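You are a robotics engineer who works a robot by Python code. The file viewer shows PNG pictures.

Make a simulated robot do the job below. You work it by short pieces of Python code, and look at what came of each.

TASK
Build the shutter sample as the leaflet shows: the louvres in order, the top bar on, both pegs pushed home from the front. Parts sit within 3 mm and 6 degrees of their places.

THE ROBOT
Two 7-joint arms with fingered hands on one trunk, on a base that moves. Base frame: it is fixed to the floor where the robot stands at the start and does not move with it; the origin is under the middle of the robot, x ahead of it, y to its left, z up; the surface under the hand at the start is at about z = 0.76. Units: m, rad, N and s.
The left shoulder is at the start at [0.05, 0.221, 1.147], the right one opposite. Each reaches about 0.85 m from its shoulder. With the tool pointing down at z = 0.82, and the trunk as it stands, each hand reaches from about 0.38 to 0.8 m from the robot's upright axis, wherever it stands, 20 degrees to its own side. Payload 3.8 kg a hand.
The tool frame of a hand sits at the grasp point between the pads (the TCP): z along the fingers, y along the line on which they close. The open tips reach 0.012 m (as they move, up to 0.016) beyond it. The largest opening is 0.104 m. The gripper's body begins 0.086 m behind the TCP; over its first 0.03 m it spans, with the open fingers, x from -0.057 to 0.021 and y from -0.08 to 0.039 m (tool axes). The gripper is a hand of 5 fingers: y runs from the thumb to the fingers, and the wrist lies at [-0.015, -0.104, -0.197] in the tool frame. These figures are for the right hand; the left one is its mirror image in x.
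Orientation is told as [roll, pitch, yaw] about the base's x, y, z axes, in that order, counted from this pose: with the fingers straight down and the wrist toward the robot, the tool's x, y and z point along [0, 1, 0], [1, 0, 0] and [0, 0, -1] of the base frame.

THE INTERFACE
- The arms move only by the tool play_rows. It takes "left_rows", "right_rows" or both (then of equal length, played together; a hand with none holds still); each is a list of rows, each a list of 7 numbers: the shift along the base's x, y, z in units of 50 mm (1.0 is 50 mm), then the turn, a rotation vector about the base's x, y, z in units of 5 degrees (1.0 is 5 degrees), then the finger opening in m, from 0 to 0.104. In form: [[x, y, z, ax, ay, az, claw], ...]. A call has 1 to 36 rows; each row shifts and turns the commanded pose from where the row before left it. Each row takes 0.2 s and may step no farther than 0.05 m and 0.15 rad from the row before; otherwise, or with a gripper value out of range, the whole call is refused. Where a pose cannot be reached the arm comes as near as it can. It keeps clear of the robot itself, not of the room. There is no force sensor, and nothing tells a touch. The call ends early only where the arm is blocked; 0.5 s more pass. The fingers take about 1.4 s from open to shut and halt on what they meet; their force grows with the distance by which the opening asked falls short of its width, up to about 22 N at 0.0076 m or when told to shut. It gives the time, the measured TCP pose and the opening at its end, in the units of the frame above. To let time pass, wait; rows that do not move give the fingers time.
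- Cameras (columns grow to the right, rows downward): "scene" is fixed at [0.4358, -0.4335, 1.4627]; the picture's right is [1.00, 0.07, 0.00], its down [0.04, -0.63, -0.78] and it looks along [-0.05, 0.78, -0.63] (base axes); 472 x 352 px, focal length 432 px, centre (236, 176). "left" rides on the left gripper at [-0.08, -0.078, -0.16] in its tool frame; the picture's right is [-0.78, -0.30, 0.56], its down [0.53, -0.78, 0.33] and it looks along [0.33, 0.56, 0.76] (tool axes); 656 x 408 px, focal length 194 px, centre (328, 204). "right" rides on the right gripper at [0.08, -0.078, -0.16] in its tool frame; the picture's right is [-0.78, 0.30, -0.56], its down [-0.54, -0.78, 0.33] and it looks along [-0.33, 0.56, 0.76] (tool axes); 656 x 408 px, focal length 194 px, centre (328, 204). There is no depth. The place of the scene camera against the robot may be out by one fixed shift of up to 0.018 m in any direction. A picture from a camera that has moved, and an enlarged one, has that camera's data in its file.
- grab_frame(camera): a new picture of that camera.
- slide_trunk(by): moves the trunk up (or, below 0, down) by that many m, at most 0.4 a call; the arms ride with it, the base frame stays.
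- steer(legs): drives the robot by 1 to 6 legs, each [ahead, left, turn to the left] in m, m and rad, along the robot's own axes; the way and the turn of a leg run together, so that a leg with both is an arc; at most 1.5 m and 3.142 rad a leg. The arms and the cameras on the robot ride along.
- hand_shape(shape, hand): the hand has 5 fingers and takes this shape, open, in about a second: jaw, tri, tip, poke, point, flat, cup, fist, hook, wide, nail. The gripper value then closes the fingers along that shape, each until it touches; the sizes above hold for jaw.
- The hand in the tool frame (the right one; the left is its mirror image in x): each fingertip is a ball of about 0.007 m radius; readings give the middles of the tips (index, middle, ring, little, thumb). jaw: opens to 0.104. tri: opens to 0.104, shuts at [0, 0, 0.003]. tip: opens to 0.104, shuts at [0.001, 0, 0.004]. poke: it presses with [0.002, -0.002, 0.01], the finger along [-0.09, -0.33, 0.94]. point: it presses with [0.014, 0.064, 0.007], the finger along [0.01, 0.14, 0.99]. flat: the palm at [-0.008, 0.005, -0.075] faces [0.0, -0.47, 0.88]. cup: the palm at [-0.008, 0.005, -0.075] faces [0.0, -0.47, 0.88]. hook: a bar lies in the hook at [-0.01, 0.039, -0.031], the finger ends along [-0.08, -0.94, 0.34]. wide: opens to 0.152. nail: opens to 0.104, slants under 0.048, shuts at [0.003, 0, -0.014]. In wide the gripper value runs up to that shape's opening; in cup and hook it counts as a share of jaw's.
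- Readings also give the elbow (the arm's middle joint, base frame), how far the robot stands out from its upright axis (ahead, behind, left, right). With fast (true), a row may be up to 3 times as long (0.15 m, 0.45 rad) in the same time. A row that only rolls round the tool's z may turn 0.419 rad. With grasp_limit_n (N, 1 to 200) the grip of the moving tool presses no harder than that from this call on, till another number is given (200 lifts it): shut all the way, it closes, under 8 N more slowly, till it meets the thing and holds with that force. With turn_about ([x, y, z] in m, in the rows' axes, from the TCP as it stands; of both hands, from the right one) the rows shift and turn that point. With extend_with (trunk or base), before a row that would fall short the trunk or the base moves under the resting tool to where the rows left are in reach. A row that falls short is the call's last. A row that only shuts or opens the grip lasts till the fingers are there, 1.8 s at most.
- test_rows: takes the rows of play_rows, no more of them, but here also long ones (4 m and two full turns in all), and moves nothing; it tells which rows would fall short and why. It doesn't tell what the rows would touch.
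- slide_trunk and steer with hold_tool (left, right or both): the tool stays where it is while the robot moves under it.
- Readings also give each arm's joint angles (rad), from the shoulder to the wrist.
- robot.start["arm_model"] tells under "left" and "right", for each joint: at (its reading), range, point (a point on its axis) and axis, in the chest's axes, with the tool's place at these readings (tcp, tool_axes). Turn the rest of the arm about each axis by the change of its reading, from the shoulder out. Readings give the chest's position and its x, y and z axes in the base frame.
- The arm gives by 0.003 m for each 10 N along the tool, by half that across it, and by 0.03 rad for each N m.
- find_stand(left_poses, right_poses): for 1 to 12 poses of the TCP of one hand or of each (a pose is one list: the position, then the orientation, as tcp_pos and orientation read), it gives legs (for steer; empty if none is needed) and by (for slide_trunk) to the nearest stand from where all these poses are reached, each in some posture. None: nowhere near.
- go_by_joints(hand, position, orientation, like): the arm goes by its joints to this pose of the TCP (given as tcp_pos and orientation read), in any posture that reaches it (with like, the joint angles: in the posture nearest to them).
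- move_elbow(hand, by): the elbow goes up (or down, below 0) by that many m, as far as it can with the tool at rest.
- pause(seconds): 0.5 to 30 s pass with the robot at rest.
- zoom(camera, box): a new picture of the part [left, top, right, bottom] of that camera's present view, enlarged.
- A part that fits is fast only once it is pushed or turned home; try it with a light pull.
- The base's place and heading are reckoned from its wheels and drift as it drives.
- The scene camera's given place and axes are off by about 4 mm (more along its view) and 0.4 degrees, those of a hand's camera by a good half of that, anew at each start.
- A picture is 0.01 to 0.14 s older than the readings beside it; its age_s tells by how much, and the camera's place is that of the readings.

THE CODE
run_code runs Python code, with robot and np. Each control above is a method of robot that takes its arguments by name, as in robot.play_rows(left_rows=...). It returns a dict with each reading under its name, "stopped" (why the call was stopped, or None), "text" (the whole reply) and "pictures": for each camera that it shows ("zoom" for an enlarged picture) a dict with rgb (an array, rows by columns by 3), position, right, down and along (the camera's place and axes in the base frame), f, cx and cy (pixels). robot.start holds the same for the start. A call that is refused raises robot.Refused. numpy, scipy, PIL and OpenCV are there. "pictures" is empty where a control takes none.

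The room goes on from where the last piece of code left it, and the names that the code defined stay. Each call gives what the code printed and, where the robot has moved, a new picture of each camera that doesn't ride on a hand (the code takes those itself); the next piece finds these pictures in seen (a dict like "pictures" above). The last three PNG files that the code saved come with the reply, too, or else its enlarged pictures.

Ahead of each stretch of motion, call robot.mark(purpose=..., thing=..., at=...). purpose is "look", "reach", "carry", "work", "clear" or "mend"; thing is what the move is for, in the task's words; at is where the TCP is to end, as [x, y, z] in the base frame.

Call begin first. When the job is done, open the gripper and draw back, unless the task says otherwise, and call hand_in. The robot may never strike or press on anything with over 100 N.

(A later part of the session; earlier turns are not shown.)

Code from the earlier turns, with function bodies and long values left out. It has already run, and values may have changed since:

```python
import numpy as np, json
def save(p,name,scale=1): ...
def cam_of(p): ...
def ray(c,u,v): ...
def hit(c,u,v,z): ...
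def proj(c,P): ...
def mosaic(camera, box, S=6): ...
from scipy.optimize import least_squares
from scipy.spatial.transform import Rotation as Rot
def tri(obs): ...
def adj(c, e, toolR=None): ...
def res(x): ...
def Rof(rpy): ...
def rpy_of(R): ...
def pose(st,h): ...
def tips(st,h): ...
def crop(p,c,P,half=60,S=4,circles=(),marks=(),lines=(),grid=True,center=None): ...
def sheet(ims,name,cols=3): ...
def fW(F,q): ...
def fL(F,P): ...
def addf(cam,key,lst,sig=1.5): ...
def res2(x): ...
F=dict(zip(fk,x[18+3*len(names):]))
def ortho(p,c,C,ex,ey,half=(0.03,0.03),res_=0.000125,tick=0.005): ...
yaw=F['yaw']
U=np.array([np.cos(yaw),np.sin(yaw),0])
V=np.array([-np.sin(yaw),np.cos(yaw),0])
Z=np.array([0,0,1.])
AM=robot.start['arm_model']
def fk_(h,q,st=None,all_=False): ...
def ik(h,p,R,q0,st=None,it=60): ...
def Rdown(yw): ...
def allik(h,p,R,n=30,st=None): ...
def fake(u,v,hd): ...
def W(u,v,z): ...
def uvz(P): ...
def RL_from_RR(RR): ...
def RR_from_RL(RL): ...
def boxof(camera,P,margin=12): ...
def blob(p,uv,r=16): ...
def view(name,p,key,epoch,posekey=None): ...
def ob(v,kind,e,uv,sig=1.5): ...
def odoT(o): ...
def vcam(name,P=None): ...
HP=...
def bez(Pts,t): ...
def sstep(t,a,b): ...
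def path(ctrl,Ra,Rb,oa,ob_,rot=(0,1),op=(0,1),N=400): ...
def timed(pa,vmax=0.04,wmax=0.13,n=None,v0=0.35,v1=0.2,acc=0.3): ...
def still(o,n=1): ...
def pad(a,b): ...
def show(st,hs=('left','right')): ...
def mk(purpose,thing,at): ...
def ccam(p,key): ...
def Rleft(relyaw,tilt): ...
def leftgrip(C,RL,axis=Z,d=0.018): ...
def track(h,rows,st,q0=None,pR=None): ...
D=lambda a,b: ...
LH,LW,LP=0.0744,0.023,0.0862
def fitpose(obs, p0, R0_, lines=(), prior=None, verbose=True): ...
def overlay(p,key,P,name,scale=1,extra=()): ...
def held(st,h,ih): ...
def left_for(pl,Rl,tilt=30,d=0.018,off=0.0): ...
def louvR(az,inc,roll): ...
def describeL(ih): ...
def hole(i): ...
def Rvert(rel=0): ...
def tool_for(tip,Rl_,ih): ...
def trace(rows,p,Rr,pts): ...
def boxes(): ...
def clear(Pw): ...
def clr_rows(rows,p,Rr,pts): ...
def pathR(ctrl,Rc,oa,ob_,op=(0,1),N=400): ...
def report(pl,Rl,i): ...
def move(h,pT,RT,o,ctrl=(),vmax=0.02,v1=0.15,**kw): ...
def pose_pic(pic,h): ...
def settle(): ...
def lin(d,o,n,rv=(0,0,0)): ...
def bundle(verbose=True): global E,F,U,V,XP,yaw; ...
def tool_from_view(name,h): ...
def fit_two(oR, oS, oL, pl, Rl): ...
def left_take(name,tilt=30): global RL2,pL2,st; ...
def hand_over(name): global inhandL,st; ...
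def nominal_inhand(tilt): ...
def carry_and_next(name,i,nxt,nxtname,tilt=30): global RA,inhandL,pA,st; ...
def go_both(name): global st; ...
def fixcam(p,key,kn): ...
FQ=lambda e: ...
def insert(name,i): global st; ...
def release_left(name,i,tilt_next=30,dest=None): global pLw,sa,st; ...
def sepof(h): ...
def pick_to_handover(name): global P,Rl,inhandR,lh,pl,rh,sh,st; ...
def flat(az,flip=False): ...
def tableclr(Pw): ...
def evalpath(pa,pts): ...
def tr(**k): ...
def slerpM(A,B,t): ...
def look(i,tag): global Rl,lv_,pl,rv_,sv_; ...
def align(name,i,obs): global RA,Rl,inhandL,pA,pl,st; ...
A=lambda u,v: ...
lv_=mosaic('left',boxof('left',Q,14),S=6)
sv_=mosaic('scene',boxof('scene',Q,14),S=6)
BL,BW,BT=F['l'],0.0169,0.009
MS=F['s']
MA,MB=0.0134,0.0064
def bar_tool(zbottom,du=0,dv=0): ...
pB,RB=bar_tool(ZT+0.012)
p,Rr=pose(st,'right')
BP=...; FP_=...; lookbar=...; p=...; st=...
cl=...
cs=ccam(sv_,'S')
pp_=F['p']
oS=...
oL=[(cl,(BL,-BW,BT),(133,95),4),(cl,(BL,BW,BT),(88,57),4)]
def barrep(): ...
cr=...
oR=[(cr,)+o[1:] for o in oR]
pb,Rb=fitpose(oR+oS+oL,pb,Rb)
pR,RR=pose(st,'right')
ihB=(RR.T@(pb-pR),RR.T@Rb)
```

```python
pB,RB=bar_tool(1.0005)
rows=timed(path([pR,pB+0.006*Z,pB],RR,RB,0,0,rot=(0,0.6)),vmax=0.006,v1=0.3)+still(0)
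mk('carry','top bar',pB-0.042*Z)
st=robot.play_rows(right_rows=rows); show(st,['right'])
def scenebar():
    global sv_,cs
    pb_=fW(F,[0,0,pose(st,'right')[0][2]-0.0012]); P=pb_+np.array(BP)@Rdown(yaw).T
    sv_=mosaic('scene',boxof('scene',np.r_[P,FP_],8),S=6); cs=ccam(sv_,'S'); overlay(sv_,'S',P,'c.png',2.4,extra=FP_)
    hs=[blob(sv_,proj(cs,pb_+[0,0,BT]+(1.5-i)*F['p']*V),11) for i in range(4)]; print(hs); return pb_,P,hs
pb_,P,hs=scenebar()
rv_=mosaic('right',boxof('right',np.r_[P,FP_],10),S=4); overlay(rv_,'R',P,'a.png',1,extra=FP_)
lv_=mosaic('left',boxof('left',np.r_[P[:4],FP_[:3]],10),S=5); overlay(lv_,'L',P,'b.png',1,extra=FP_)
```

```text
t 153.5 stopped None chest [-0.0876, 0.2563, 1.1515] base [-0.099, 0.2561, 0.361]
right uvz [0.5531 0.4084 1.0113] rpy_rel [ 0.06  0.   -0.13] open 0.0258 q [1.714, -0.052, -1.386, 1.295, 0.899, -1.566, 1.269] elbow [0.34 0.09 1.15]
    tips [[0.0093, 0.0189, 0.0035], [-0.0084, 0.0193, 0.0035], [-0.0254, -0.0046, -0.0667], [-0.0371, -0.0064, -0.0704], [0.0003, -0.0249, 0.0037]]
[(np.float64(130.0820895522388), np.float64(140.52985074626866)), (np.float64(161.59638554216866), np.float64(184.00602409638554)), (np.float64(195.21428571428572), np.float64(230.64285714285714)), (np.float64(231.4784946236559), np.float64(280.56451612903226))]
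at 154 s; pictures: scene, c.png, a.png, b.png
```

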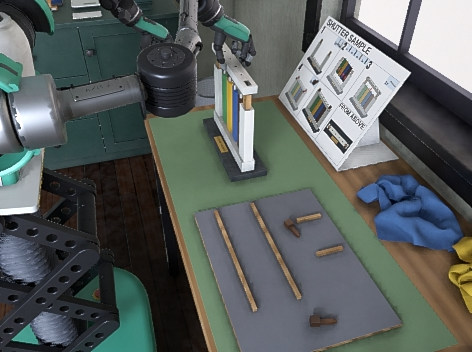

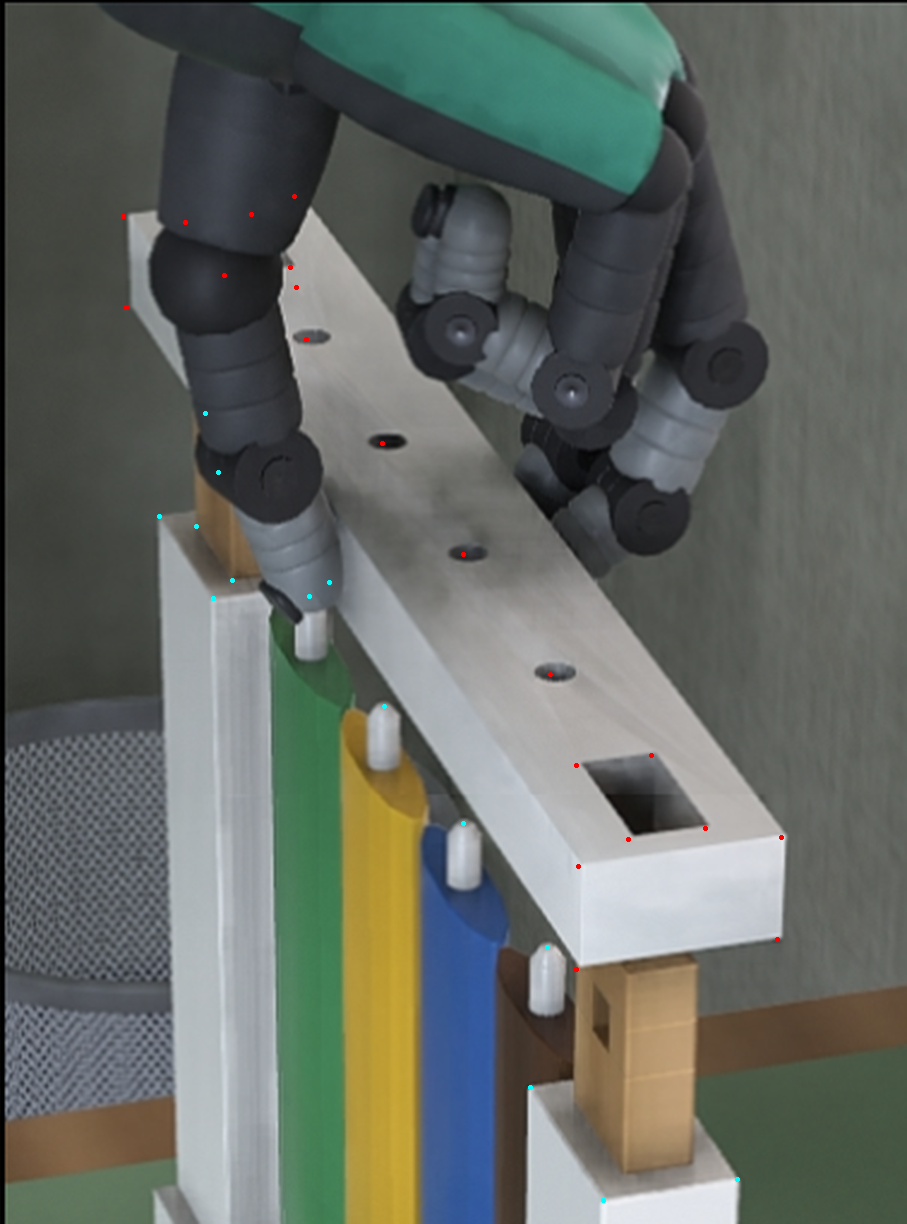

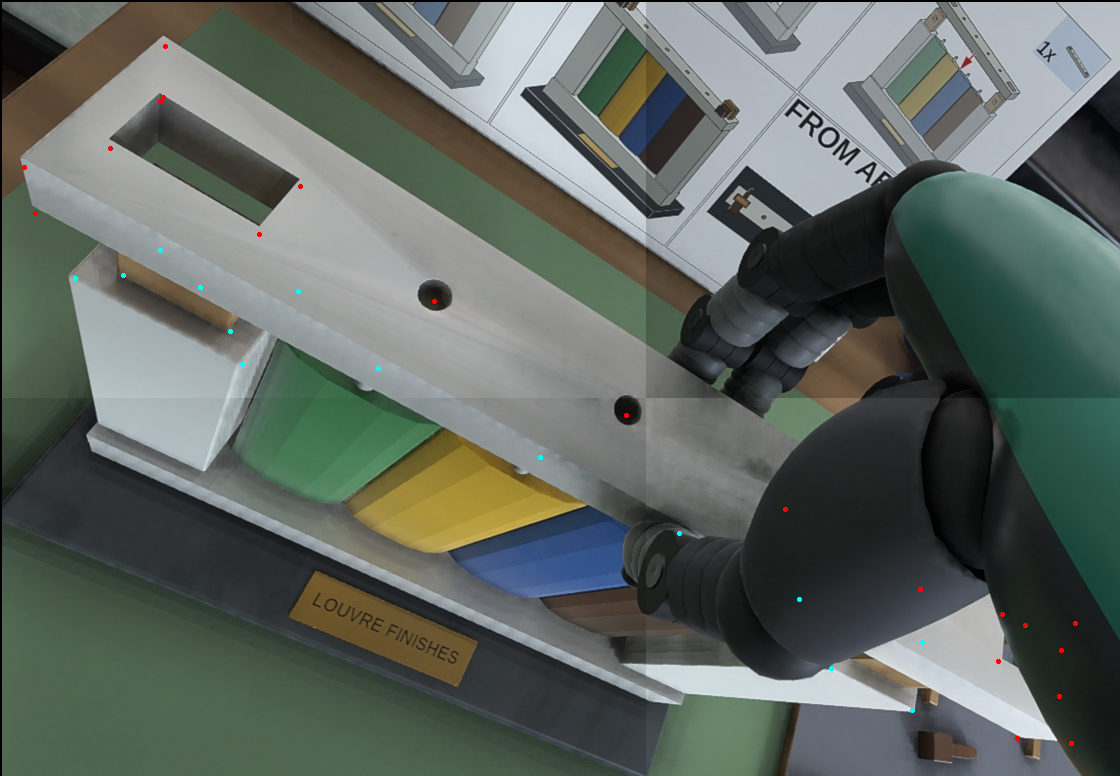

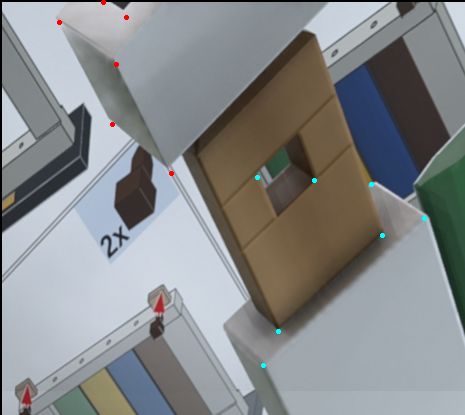

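```python
lookbar(); barrep()
```

```text
(780, 1112, 3) (332, 1392, 3)
left mortise bottom vs tenon axis (u,v mm), z [2.4107 0.6347 1.0009]
right mortise bottom vs tenon axis (u,v mm), z [1.1893 0.638  1.0012]
turn [-0.0711  0.0375 -0.2955]
at 154 s; pictures: a.png, b.png, c.png
```

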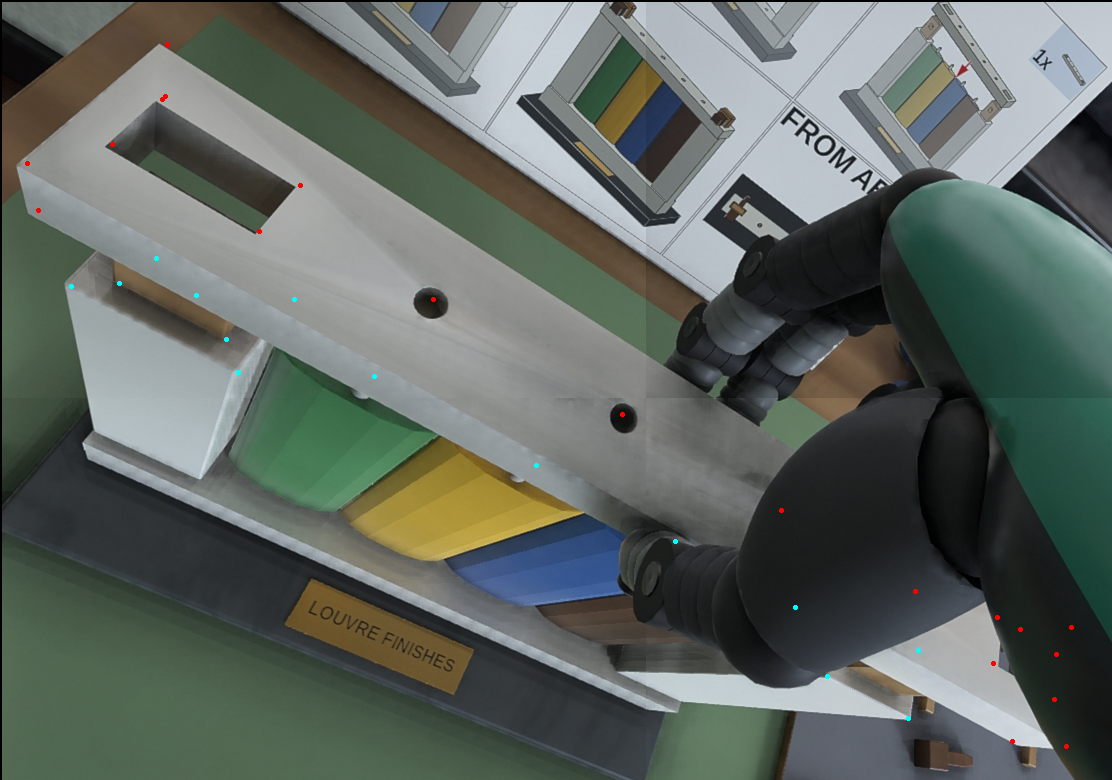

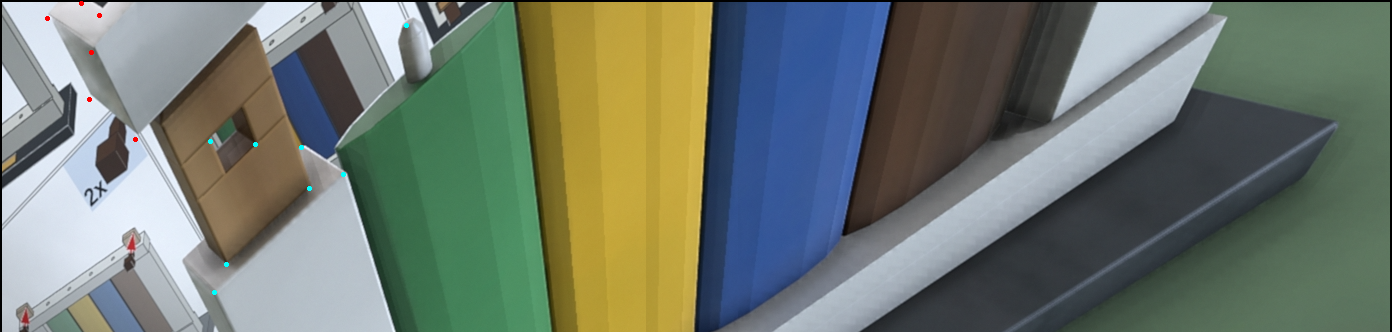

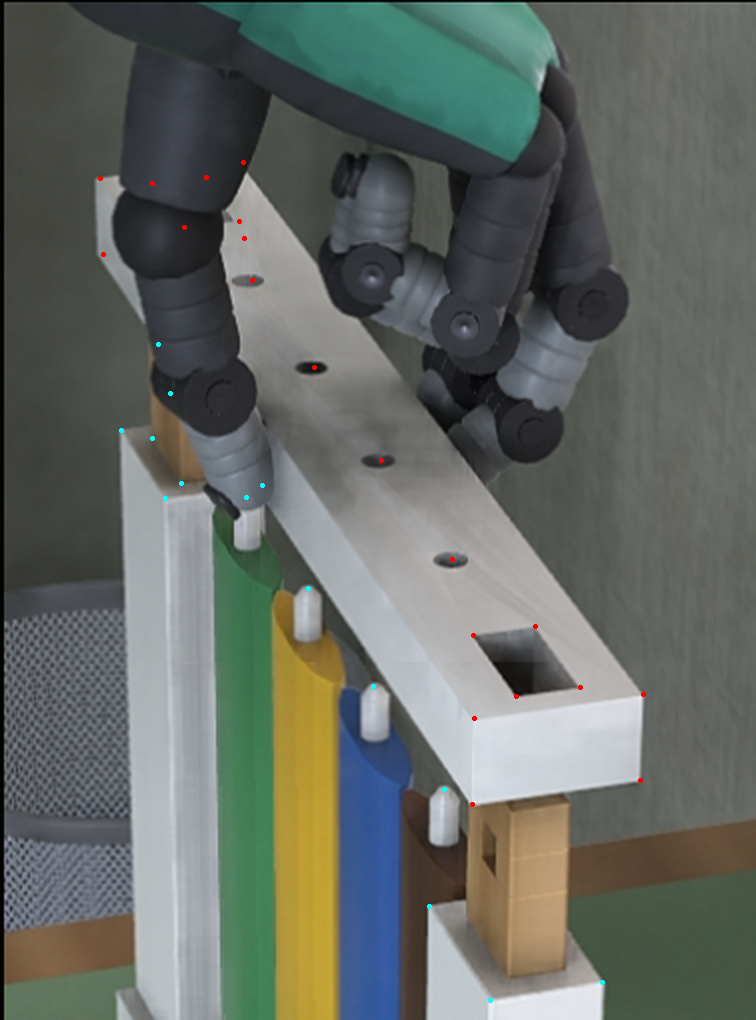

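```python
p0=pose(st,'right')[0]
mk('carry','top bar',p0-0.0011*U-0.0003*V-0.043*Z)
rows=lin(-0.0011*U-0.0003*V-0.0005*Z,0,1)+lin(-0.003*Z,0,2)+lin(-0.0135*Z,0,4)
st=robot.play_rows(right_rows=rows)
print(st['stopped'],[l for l in st['text'].split('\n') if 'reach' in l],uvz(pose(st,'right')[0]),st['right_opening'])
lookbar(); barrep()
```

```text
None [] [0.5508 0.4087 0.9928] 0.0258
(788, 1128, 3) (332, 1344, 3)
left mortise bottom vs tenon axis (u,v mm), z [0.1455 0.8963 0.9824]
right mortise bottom vs tenon axis (u,v mm), z [-1.076   0.8997  0.9827]
turn [-0.0711  0.0375 -0.2955]
at 155 s; pictures: scene, a.png, b.png, c.png
```

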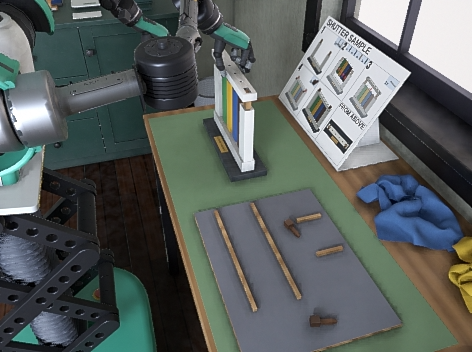

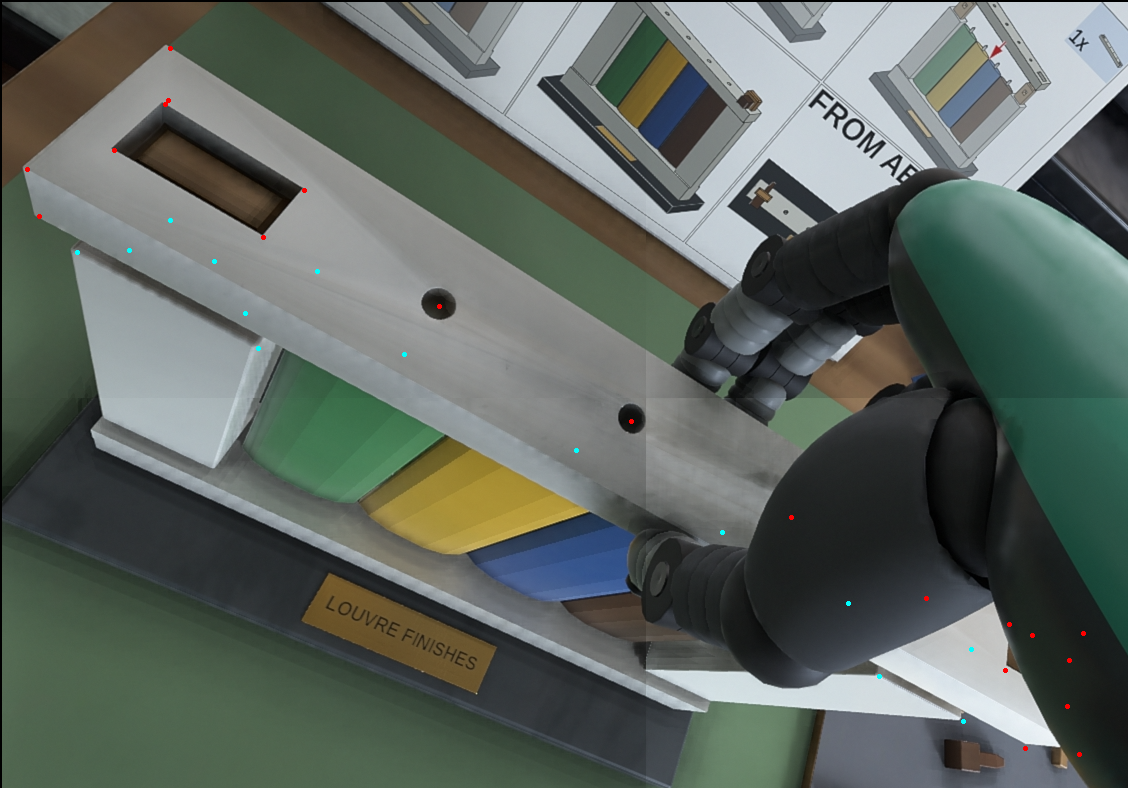

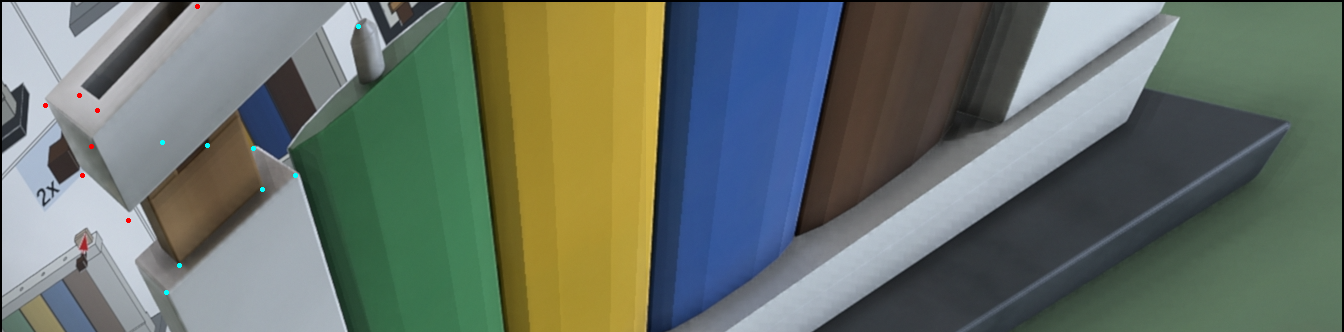

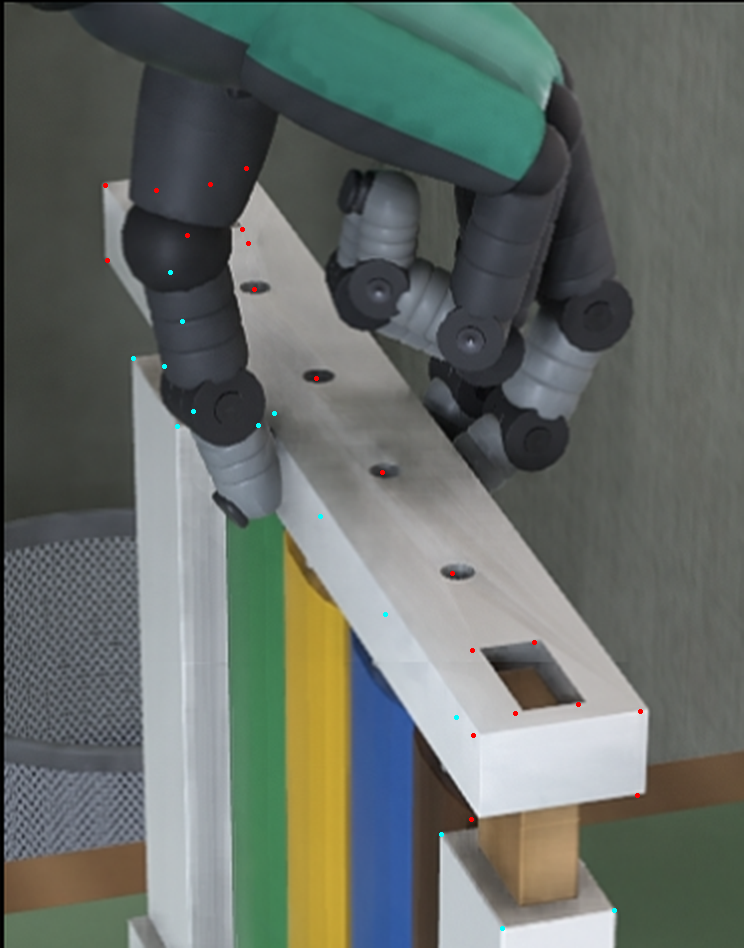

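```python
rows=lin(-0.012*Z,0,3)+lin(-0.005*Z,0,3)+lin(-0.009*Z,0,3)
st=robot.play_rows(right_rows=rows)
print(st['stopped'],[l for l in st['text'].split('\n') if 'reach' in l],uvz(pose(st,'right')[0]),st['right_opening'])
lookbar(); barrep()
```

```text
None [] [0.5523 0.4077 0.9687] 0.0255
(788, 1128, 3) (340, 1296, 3)
left mortise bottom vs tenon axis (u,v mm), z [ 1.6674 -0.1447  0.9583]
right mortise bottom vs tenon axis (u,v mm), z [ 0.446  -0.1413  0.9586]
turn [-0.0711  0.0375 -0.2955]
at 157 s; pictures: scene, a.png, b.png, c.png
```

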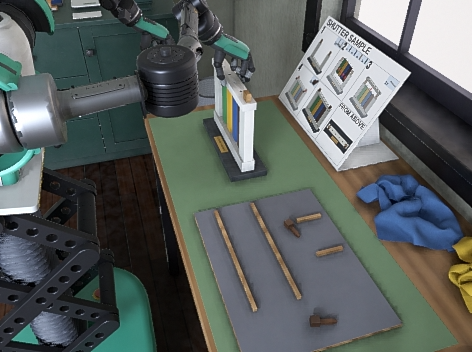

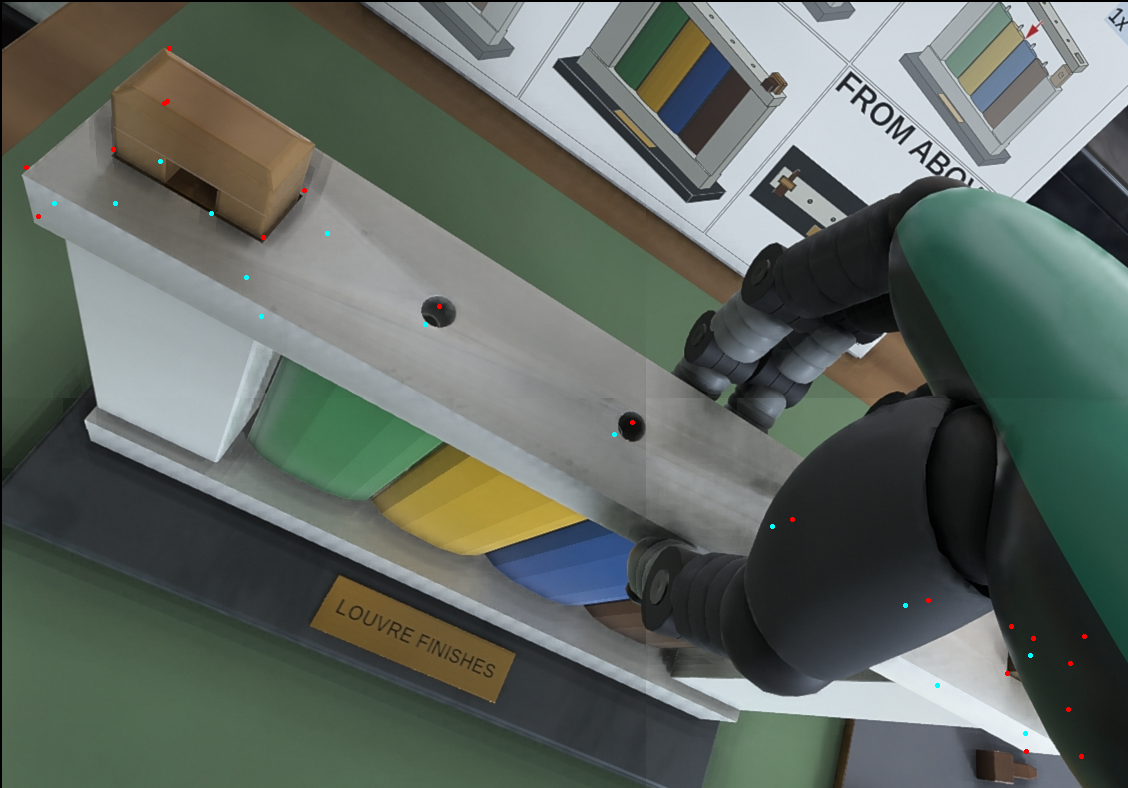

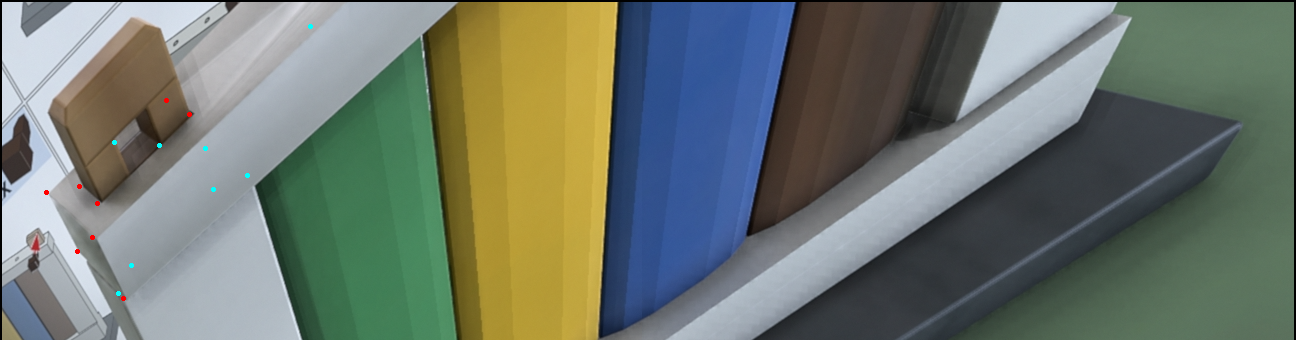

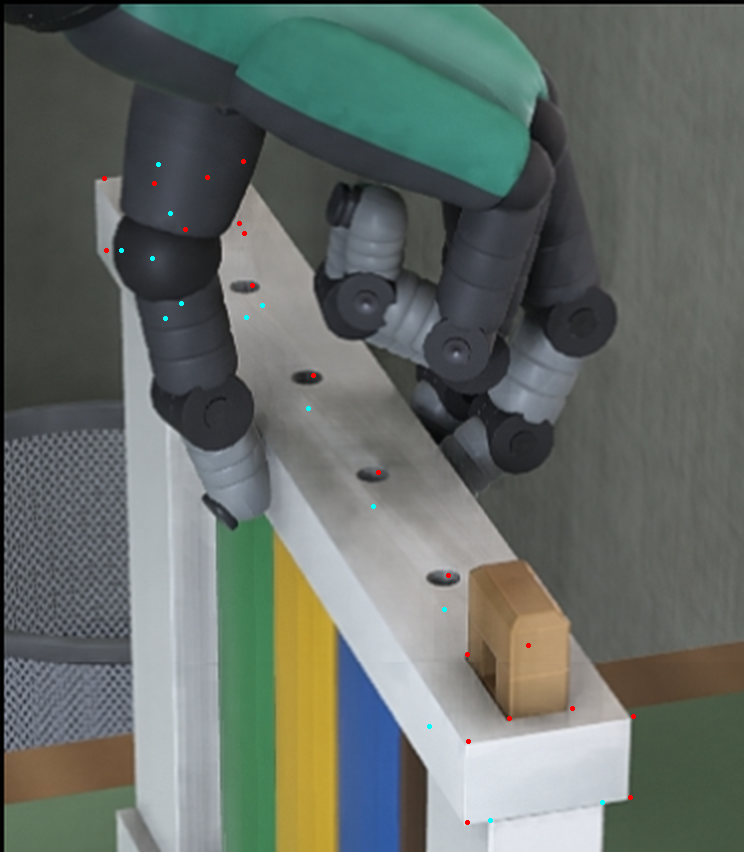

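```python
PL=[fW(F,[a,F['s']+b,z]) for a in(-0.02,0.02) for b in(-0.025,0.025) for z in (0.95,1.0)]
PR=[fW(F,[a,-F['s']+b,z]) for a in(-0.02,0.02) for b in(-0.025,0.025) for z in (0.95,1.0)]
m1=mosaic('left',boxof('left',PL,3),S=6); overlay(m1,'L',[],'a.png',1.6)
m2=mosaic('scene',boxof('scene',PR,3),S=6); overlay(m2,'S',[],'b.png',4)
m3=mosaic('right',boxof('right',PL,3),S=6); overlay(m3,'R',[],'c.png',1.6)
print(m1['rgb'].shape,m2['rgb'].shape,m3['rgb'].shape)
```

```text
(540, 498, 3) (222, 180, 3) (696, 756, 3)
at 157 s; pictures: a.png, b.png, c.png
```

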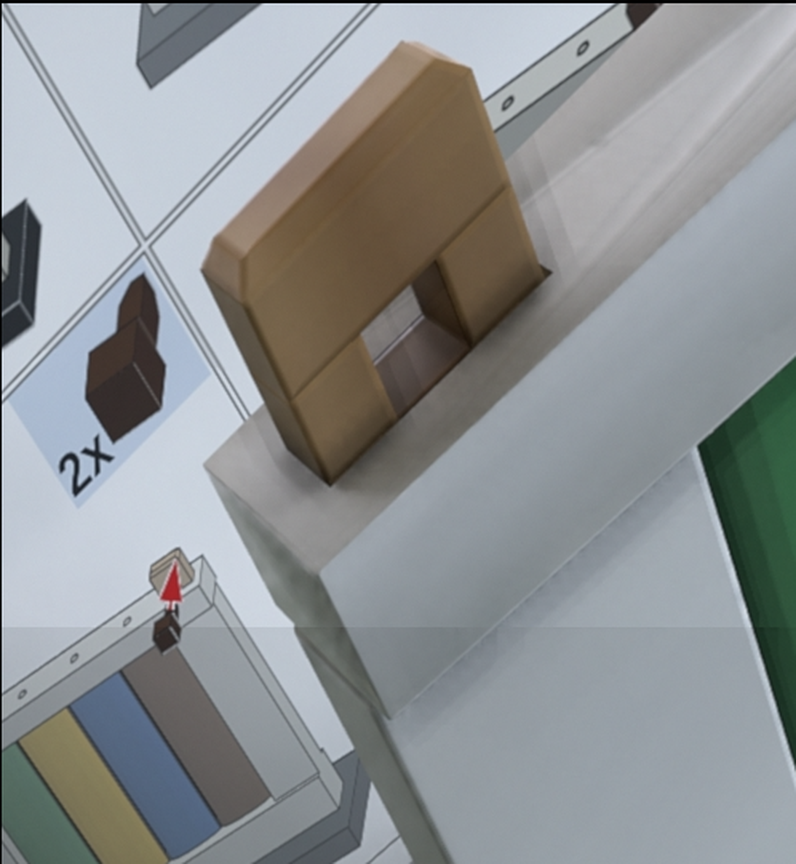

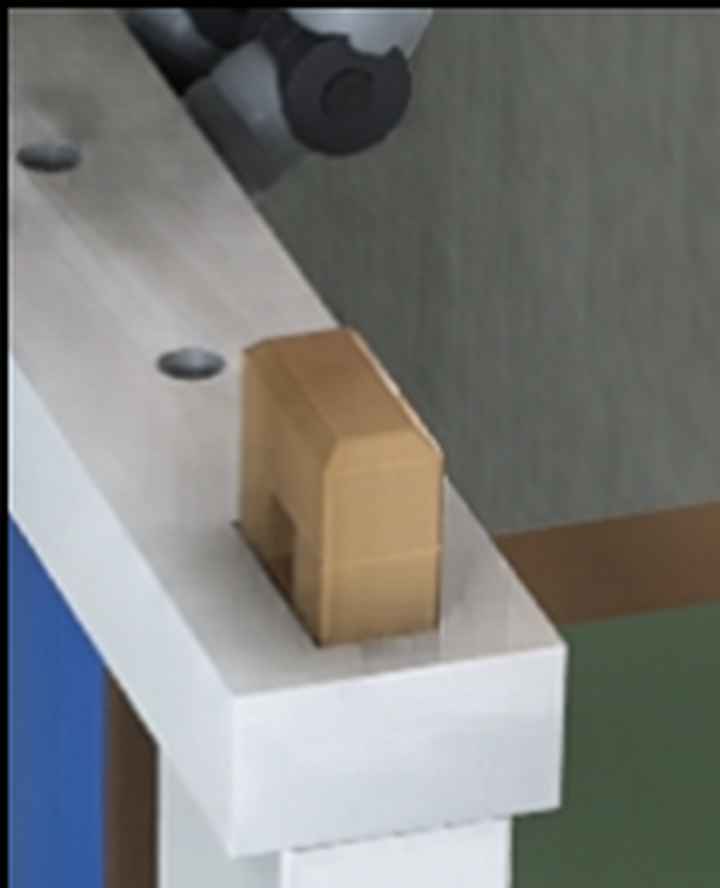

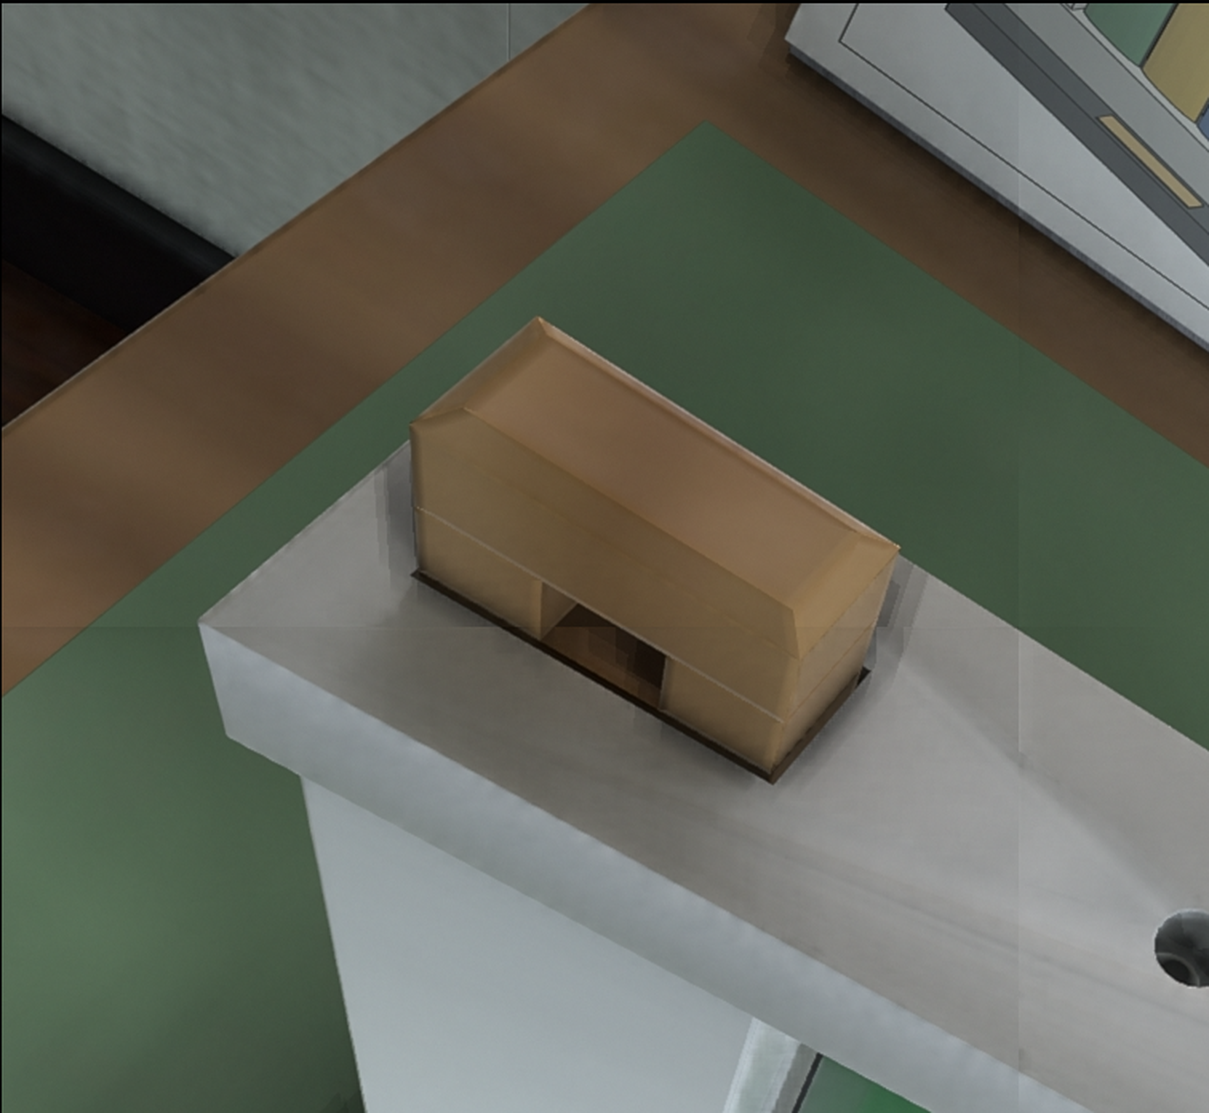

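```python
PA=[W(0.573+a,0.045+b,z) for a in(-0.03,0.04) for b in(-0.04,0.04) for z in (0.767,0.785)]
PB=[W(0.535+a,-0.185+b,z) for a in(-0.04,0.04) for b in(-0.03,0.03) for z in (0.767,0.785)]
sA=mosaic('scene',boxof('scene',PA,3),S=6); sB=mosaic('scene',boxof('scene',PB,3),S=6)
rA=mosaic('right',boxof('right',PA,3),S=6)
ims=[overlay(sA,'S',[],None,3),overlay(sB,'S',[],None,3),overlay(rA,'R',[],None,3)]
for i,im in enumerate(ims): im.save('abc'[i]+'.png'); print(im.size)
```

```text
(900, 774)
(1116, 936)
(648, 900)
at 157 s; pictures: a.png, b.png, c.png
```

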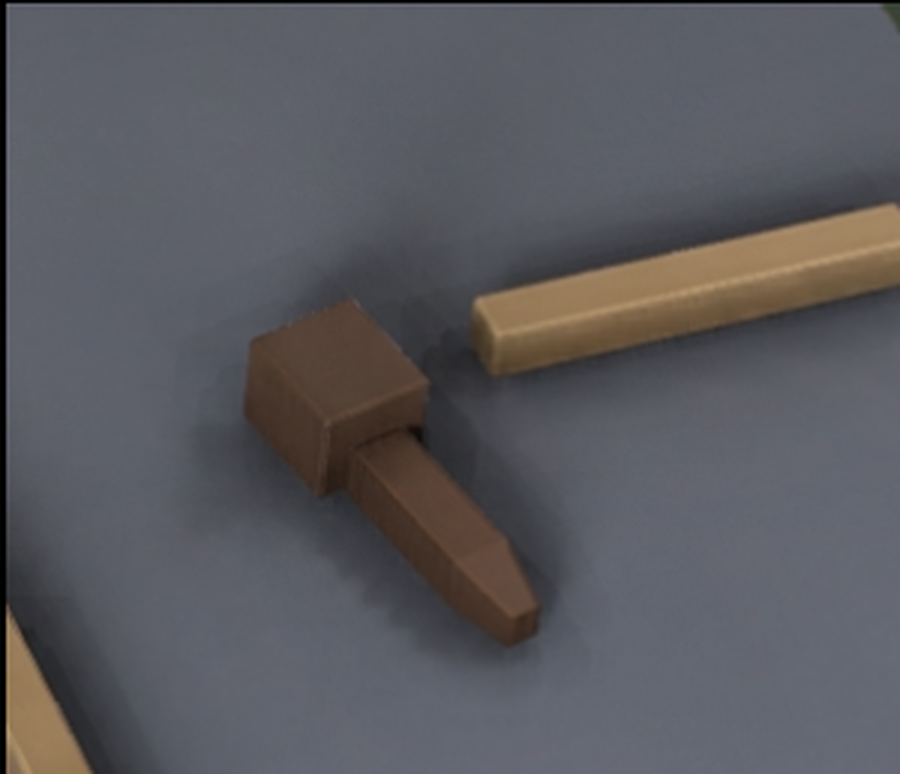

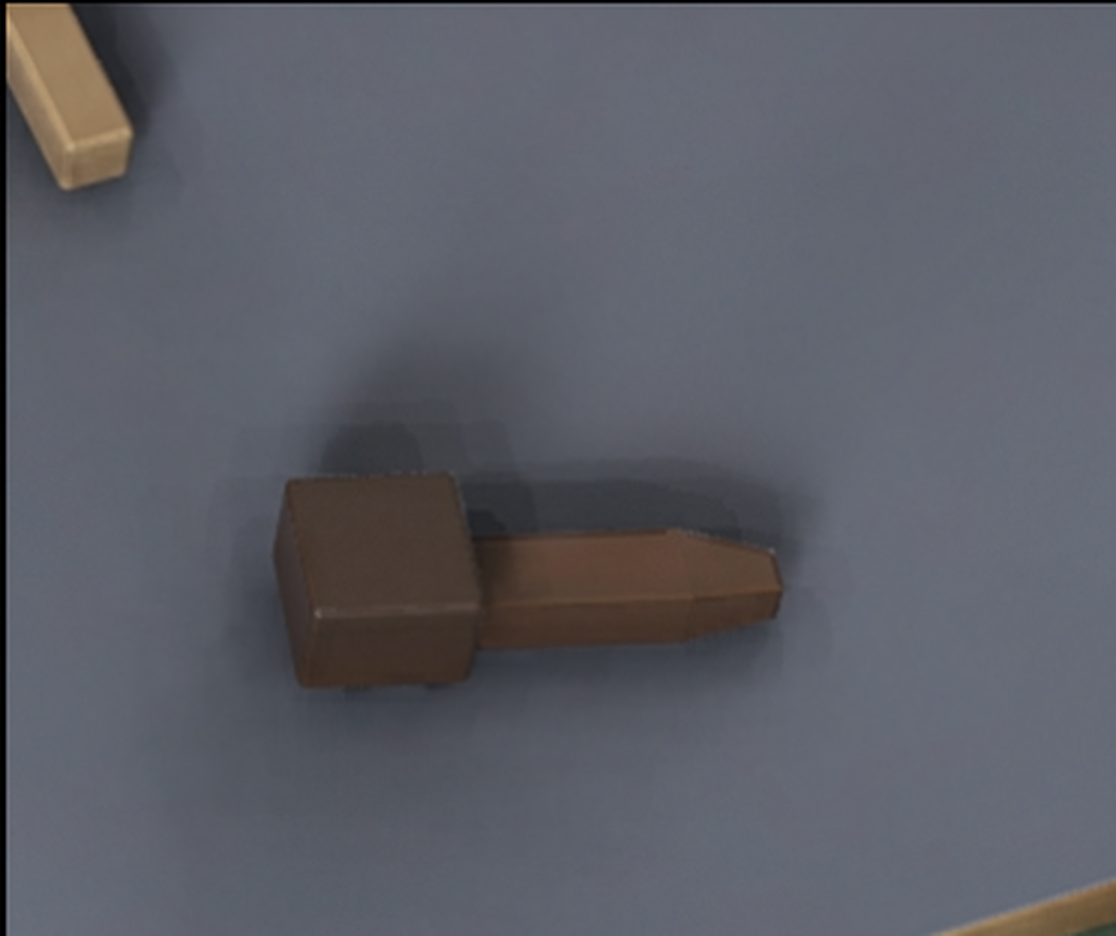

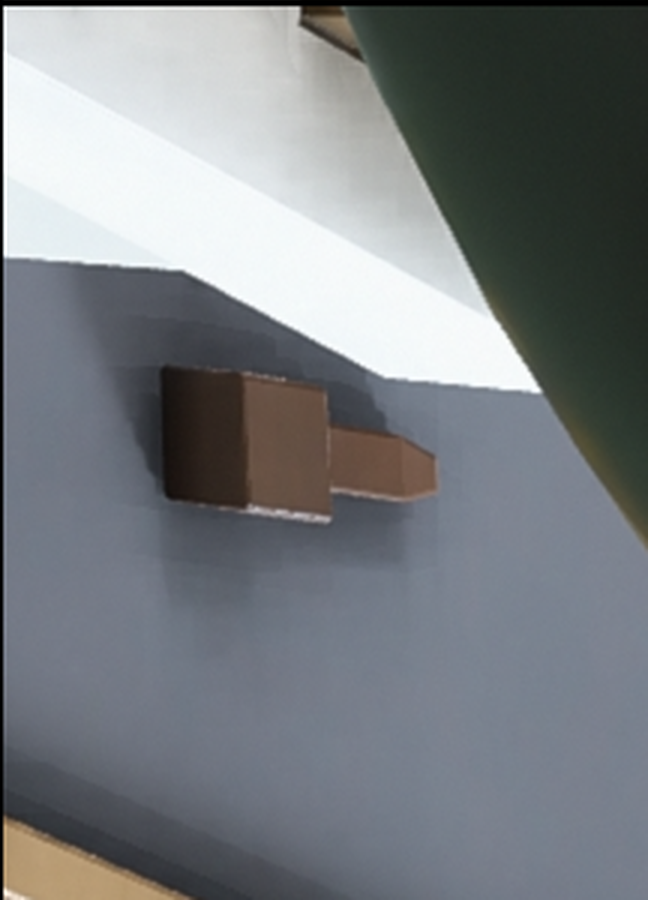

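```python
cA,cB,cRA=ccam(sA,'S'),ccam(sB,'S'),ccam(rA,'R')
oA={'-hl,-hw,hh':(250,343),'-hl,hw,hh':(353,299),'0,hw,hh':(429,381),'0,-hw,hh':(325,423),'-hl,-hw,0':(244,413),'0,-hw,0':(320,495),'0,hw,0':(422,438),
'0,-sw,sh':(355,449),'0,sw,sh':(408,428),'s1,-sw,sh':(453,561),'s1,sw,sh':(505,538),'s2,-tw,t1':(513,621),'s2,tw,t1':(540,609),'s2,-tw,t0':(511,647),'s2,tw,t0':(537,634),'s1,-sw,0':(449,602)}
oB={'-hl,hw,hh':(288,480),'0,hw,hh':(456,473),'0,-hw,hh':(480,606),'-hl,-hw,hh':(313,613),'-hl,hw,0':(273,553),'-hl,-hw,0':(300,688),'0,-hw,0':(469,682),'s1,sw,sh':(679,528),'s1,-sw,sh':(692,595),'s1,-sw,0':(687,640),'s2,tw,t1':(775,550),'s2,-tw,t1':(782,587),'s2,-tw,t0':(777,616)}
oR={'-hl,hw,0':(162,366),'-hl,-hw,0':(166,498),'-hl,hw,hh':(243,373),'-hl,-hw,hh':(248,512),'0,hw,hh':(328,384),'0,-hw,hh':(331,522),'s1,sw,sh':(401,435),'s1,-sw,sh':(404,502),'s2,tw,t1':(436,456),'s2,-tw,t1':(437,493)}
nm=['hl','hw','hh','sw','sh','s1','s2','tw','t0','t1']
def Rz_(a): return Rot.from_euler('z',a).as_matrix()
def rs(x):
    d=dict(zip(nm,x[:10])); r=[]
    zt=x[16]
    for ob,c,(u,v,a),off in ((oA,cA,x[10:13],0),(oB,cB,x[13:16],0),(oR,cRA,x[10:13],x[17:20])):
        for k,uv in ob.items():
            P=W(u,v,zt)+off+Rz_(yaw+a)@np.array(eval(k,{},d),float)
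            r+=list(proj(c,P)-np.array(uv)/3)
    r+=list(x[17:20]/0.0015)+[(zt-0.767)/0.001]
    return np.array(r)
x0=np.r_[0.016,0.008,0.015,0.004,0.007,0.022,0.031,0.002,0.001,0.005,0.574,0.05,-1.36,0.53,-0.185,-0.24,0.767,0,0,0]
so=least_squares(rs,x0,x_scale=0.001); PG=dict(zip(nm,so.x[:10])); print({k:round(v*1000,2) for k,v in PG.items()}); print(so.x[10:],np.degrees(so.x[[12,15]])); print(np.abs(so.fun).max(),so.fun.std())
pegA=(W(so.x[10],so.x[11],so.x[16]),Rz_(yaw+so.x[12])); pegB=(W(so.x[13],so.x[14],so.x[16]),Rz_(yaw+so.x[15]))
print(uvz(hit(cA,497/3,376/3,0.767)),uvz(hit(cA,472/3,340/3,0.767)),uvz(hit(cA,497/3,333/3,0.773)))
print(np.round(HP,3))
```

```text
{'hl': np.float64(17.01), 'hw': np.float64(7.82), 'hh': np.float64(12.75), 'sw': np.float64(4.01), 'sh': np.float64(6.93), 's1': np.float64(22.92), 's2': np.float64(32.88), 'tw': np.float64(2.11), 't0': np.float64(0.16), 't1': np.float64(4.95)}
[ 0.578   0.0534 -1.3664  0.533  -0.1854 -0.2551  0.7678  0.0003 -0.0007  0.0011] [-78.2917 -14.6146]
4.733038775193791 0.8506389193766782
[0.6007 0.0653 0.767 ] [0.6002 0.0723 0.767 ] [0.6008 0.0671 0.773 ]
[[ 0.006  0.066  0.011]
 [-0.05   0.066 -0.012]
 [ 0.    -0.067  0.011]
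 [ 0.1   -0.08  -0.16 ]
 [-0.058  0.04  -0.09 ]
 [ 0.024 -0.08  -0.1  ]
 [ 0.     0.     0.   ]]
at 157 s; pictures: none, as the robot has not moved
```

```python
oA2={k.replace('s1,-sw,0','s1,-sw,s0'):v for k,v in oA.items()}; oB2={k.replace('s1,-sw,0','s1,-sw,s0'):v for k,v in oB.items()}
oR2={k:v for k,v in oR.items() if not k.startswith('s2')}
nm=['hl','hw','hh','sw','sh','s1','s2','tw','t0','t1','s0']
def rs(x,pr=False):
    d=dict(zip(nm,x[:11])); r=[]; zt=x[17]
    for ob,c,(u,v,a),off,sg in ((oA2,cA,x[11:14],0,1),(oB2,cB,x[14:17],0,1),(oR2,cRA,x[11:14],x[18:21],1.5)):
        for k,uv in ob.items():
            P=W(u,v,zt)+off+Rz_(yaw+a)@np.array(eval(k,{},d),float); e=proj(c,P)-np.array(uv)/3
            if pr: print(k,e.round(1))
            r+=list(e/sg)
    r+=list(x[18:21]/0.0015)+[(zt-0.767)/0.001]
    return np.array(r)
x0=np.r_[so.x[:10],0,so.x[10:]]
so2=least_squares(rs,x0,x_scale=0.001); PG=dict(zip(nm,map(float,so2.x[:11]))); print({k:round(v*1000,2) for k,v in PG.items()}); print(so2.x[11:],np.degrees(so2.x[[13,16]])); rs(so2.x,True)
pegA=(W(so2.x[11],so2.x[12],so2.x[17]),Rz_(yaw+so2.x[13])); pegB=(W(so2.x[14],so2.x[15],so2.x[17]),Rz_(yaw+so2.x[16]))
print(np.array(AM['right']['range']), np.array(AM['left']['range']))
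```

```text
{'hl': 17.03, 'hw': 7.81, 'hh': 12.6, 'sw': 3.97, 'sh': 6.81, 's1': 22.91, 's2': 32.88, 'tw': 2.08, 't0': 0.02, 't1': 4.84, 's0': -0.43}
[ 0.578   0.0534 -1.3663  0.533  -0.1854 -0.2543  0.7678  0.0003 -0.0008  0.0012] [-78.2843 -14.569 ]
-hl,-hw,hh [ 0.3 -1.2]
-hl,hw,hh [ 0.  -0.6]
0,hw,hh [ 0.5 -0.1]
0,-hw,hh [0.9 0.2]
-hl,-hw,0 [-0.1 -1. ]
0,-hw,0 [-0.1 -0.1]
0,hw,0 [-0.1  4.5]
0,-sw,sh [-1.9 -1.1]
0,sw,sh [-2.2 -1.4]
s1,-sw,sh [0.8 0.4]
s1,sw,sh [1.  0.5]
s2,-tw,t1 [ 0.2 -0.4]
s2,tw,t1 [ 0.4 -0.4]
s2,-tw,t0 [-0.3 -0. ]
s2,tw,t0 [0.2 0.3]
s1,-sw,s0 [0.4 0.3]
-hl,hw,hh [-0.3 -0.3]
0,hw,hh [-1.  -0.3]
0,-hw,hh [1.4 0.9]
-hl,-hw,hh [0.9 0.9]
-hl,hw,0 [ 0.2 -1. ]
-hl,-hw,0 [ 0.5 -0.5]
0,-hw,0 [-0.2 -0.9]
s1,sw,sh [-1.   0.2]
s1,-sw,sh [0.5 0.9]
s1,-sw,s0 [-1.2 -0.6]
s2,tw,t1 [-0.3  0.6]
s2,-tw,t1 [0.6 0.4]
s2,-tw,t0 [-0.2 -0.3]
-hl,hw,0 [ 0.6 -0.3]
-hl,-hw,0 [0.5 0.2]
-hl,hw,hh [-0.7 -0.1]
-hl,-hw,hh [-0.6 -0.9]
0,hw,hh [-0.8  1.2]
0,-hw,hh [0.4 0.1]
s1,sw,sh [-0.1 -0. ]
s1,-sw,sh [ 0.2 -0.2]
[[-1.1519  2.9671]
 [-0.4014  2.5656]
 [-2.5656  2.5656]
 [ 0.0349  2.5133]
 [-2.8623  2.8623]
 [-2.0071  2.0071]
 [-3.002   3.002 ]] [[-1.1519  2.9671]
 [-0.4014  2.5656]
 [-2.5656  2.5656]
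 [ 0.0349  2.5133]
 [-2.8623  2.8623]
 [-2.0071  2.0071]
 [-3.002   3.002 ]]
at 157 s; pictures: none, as the robot has not moved
```

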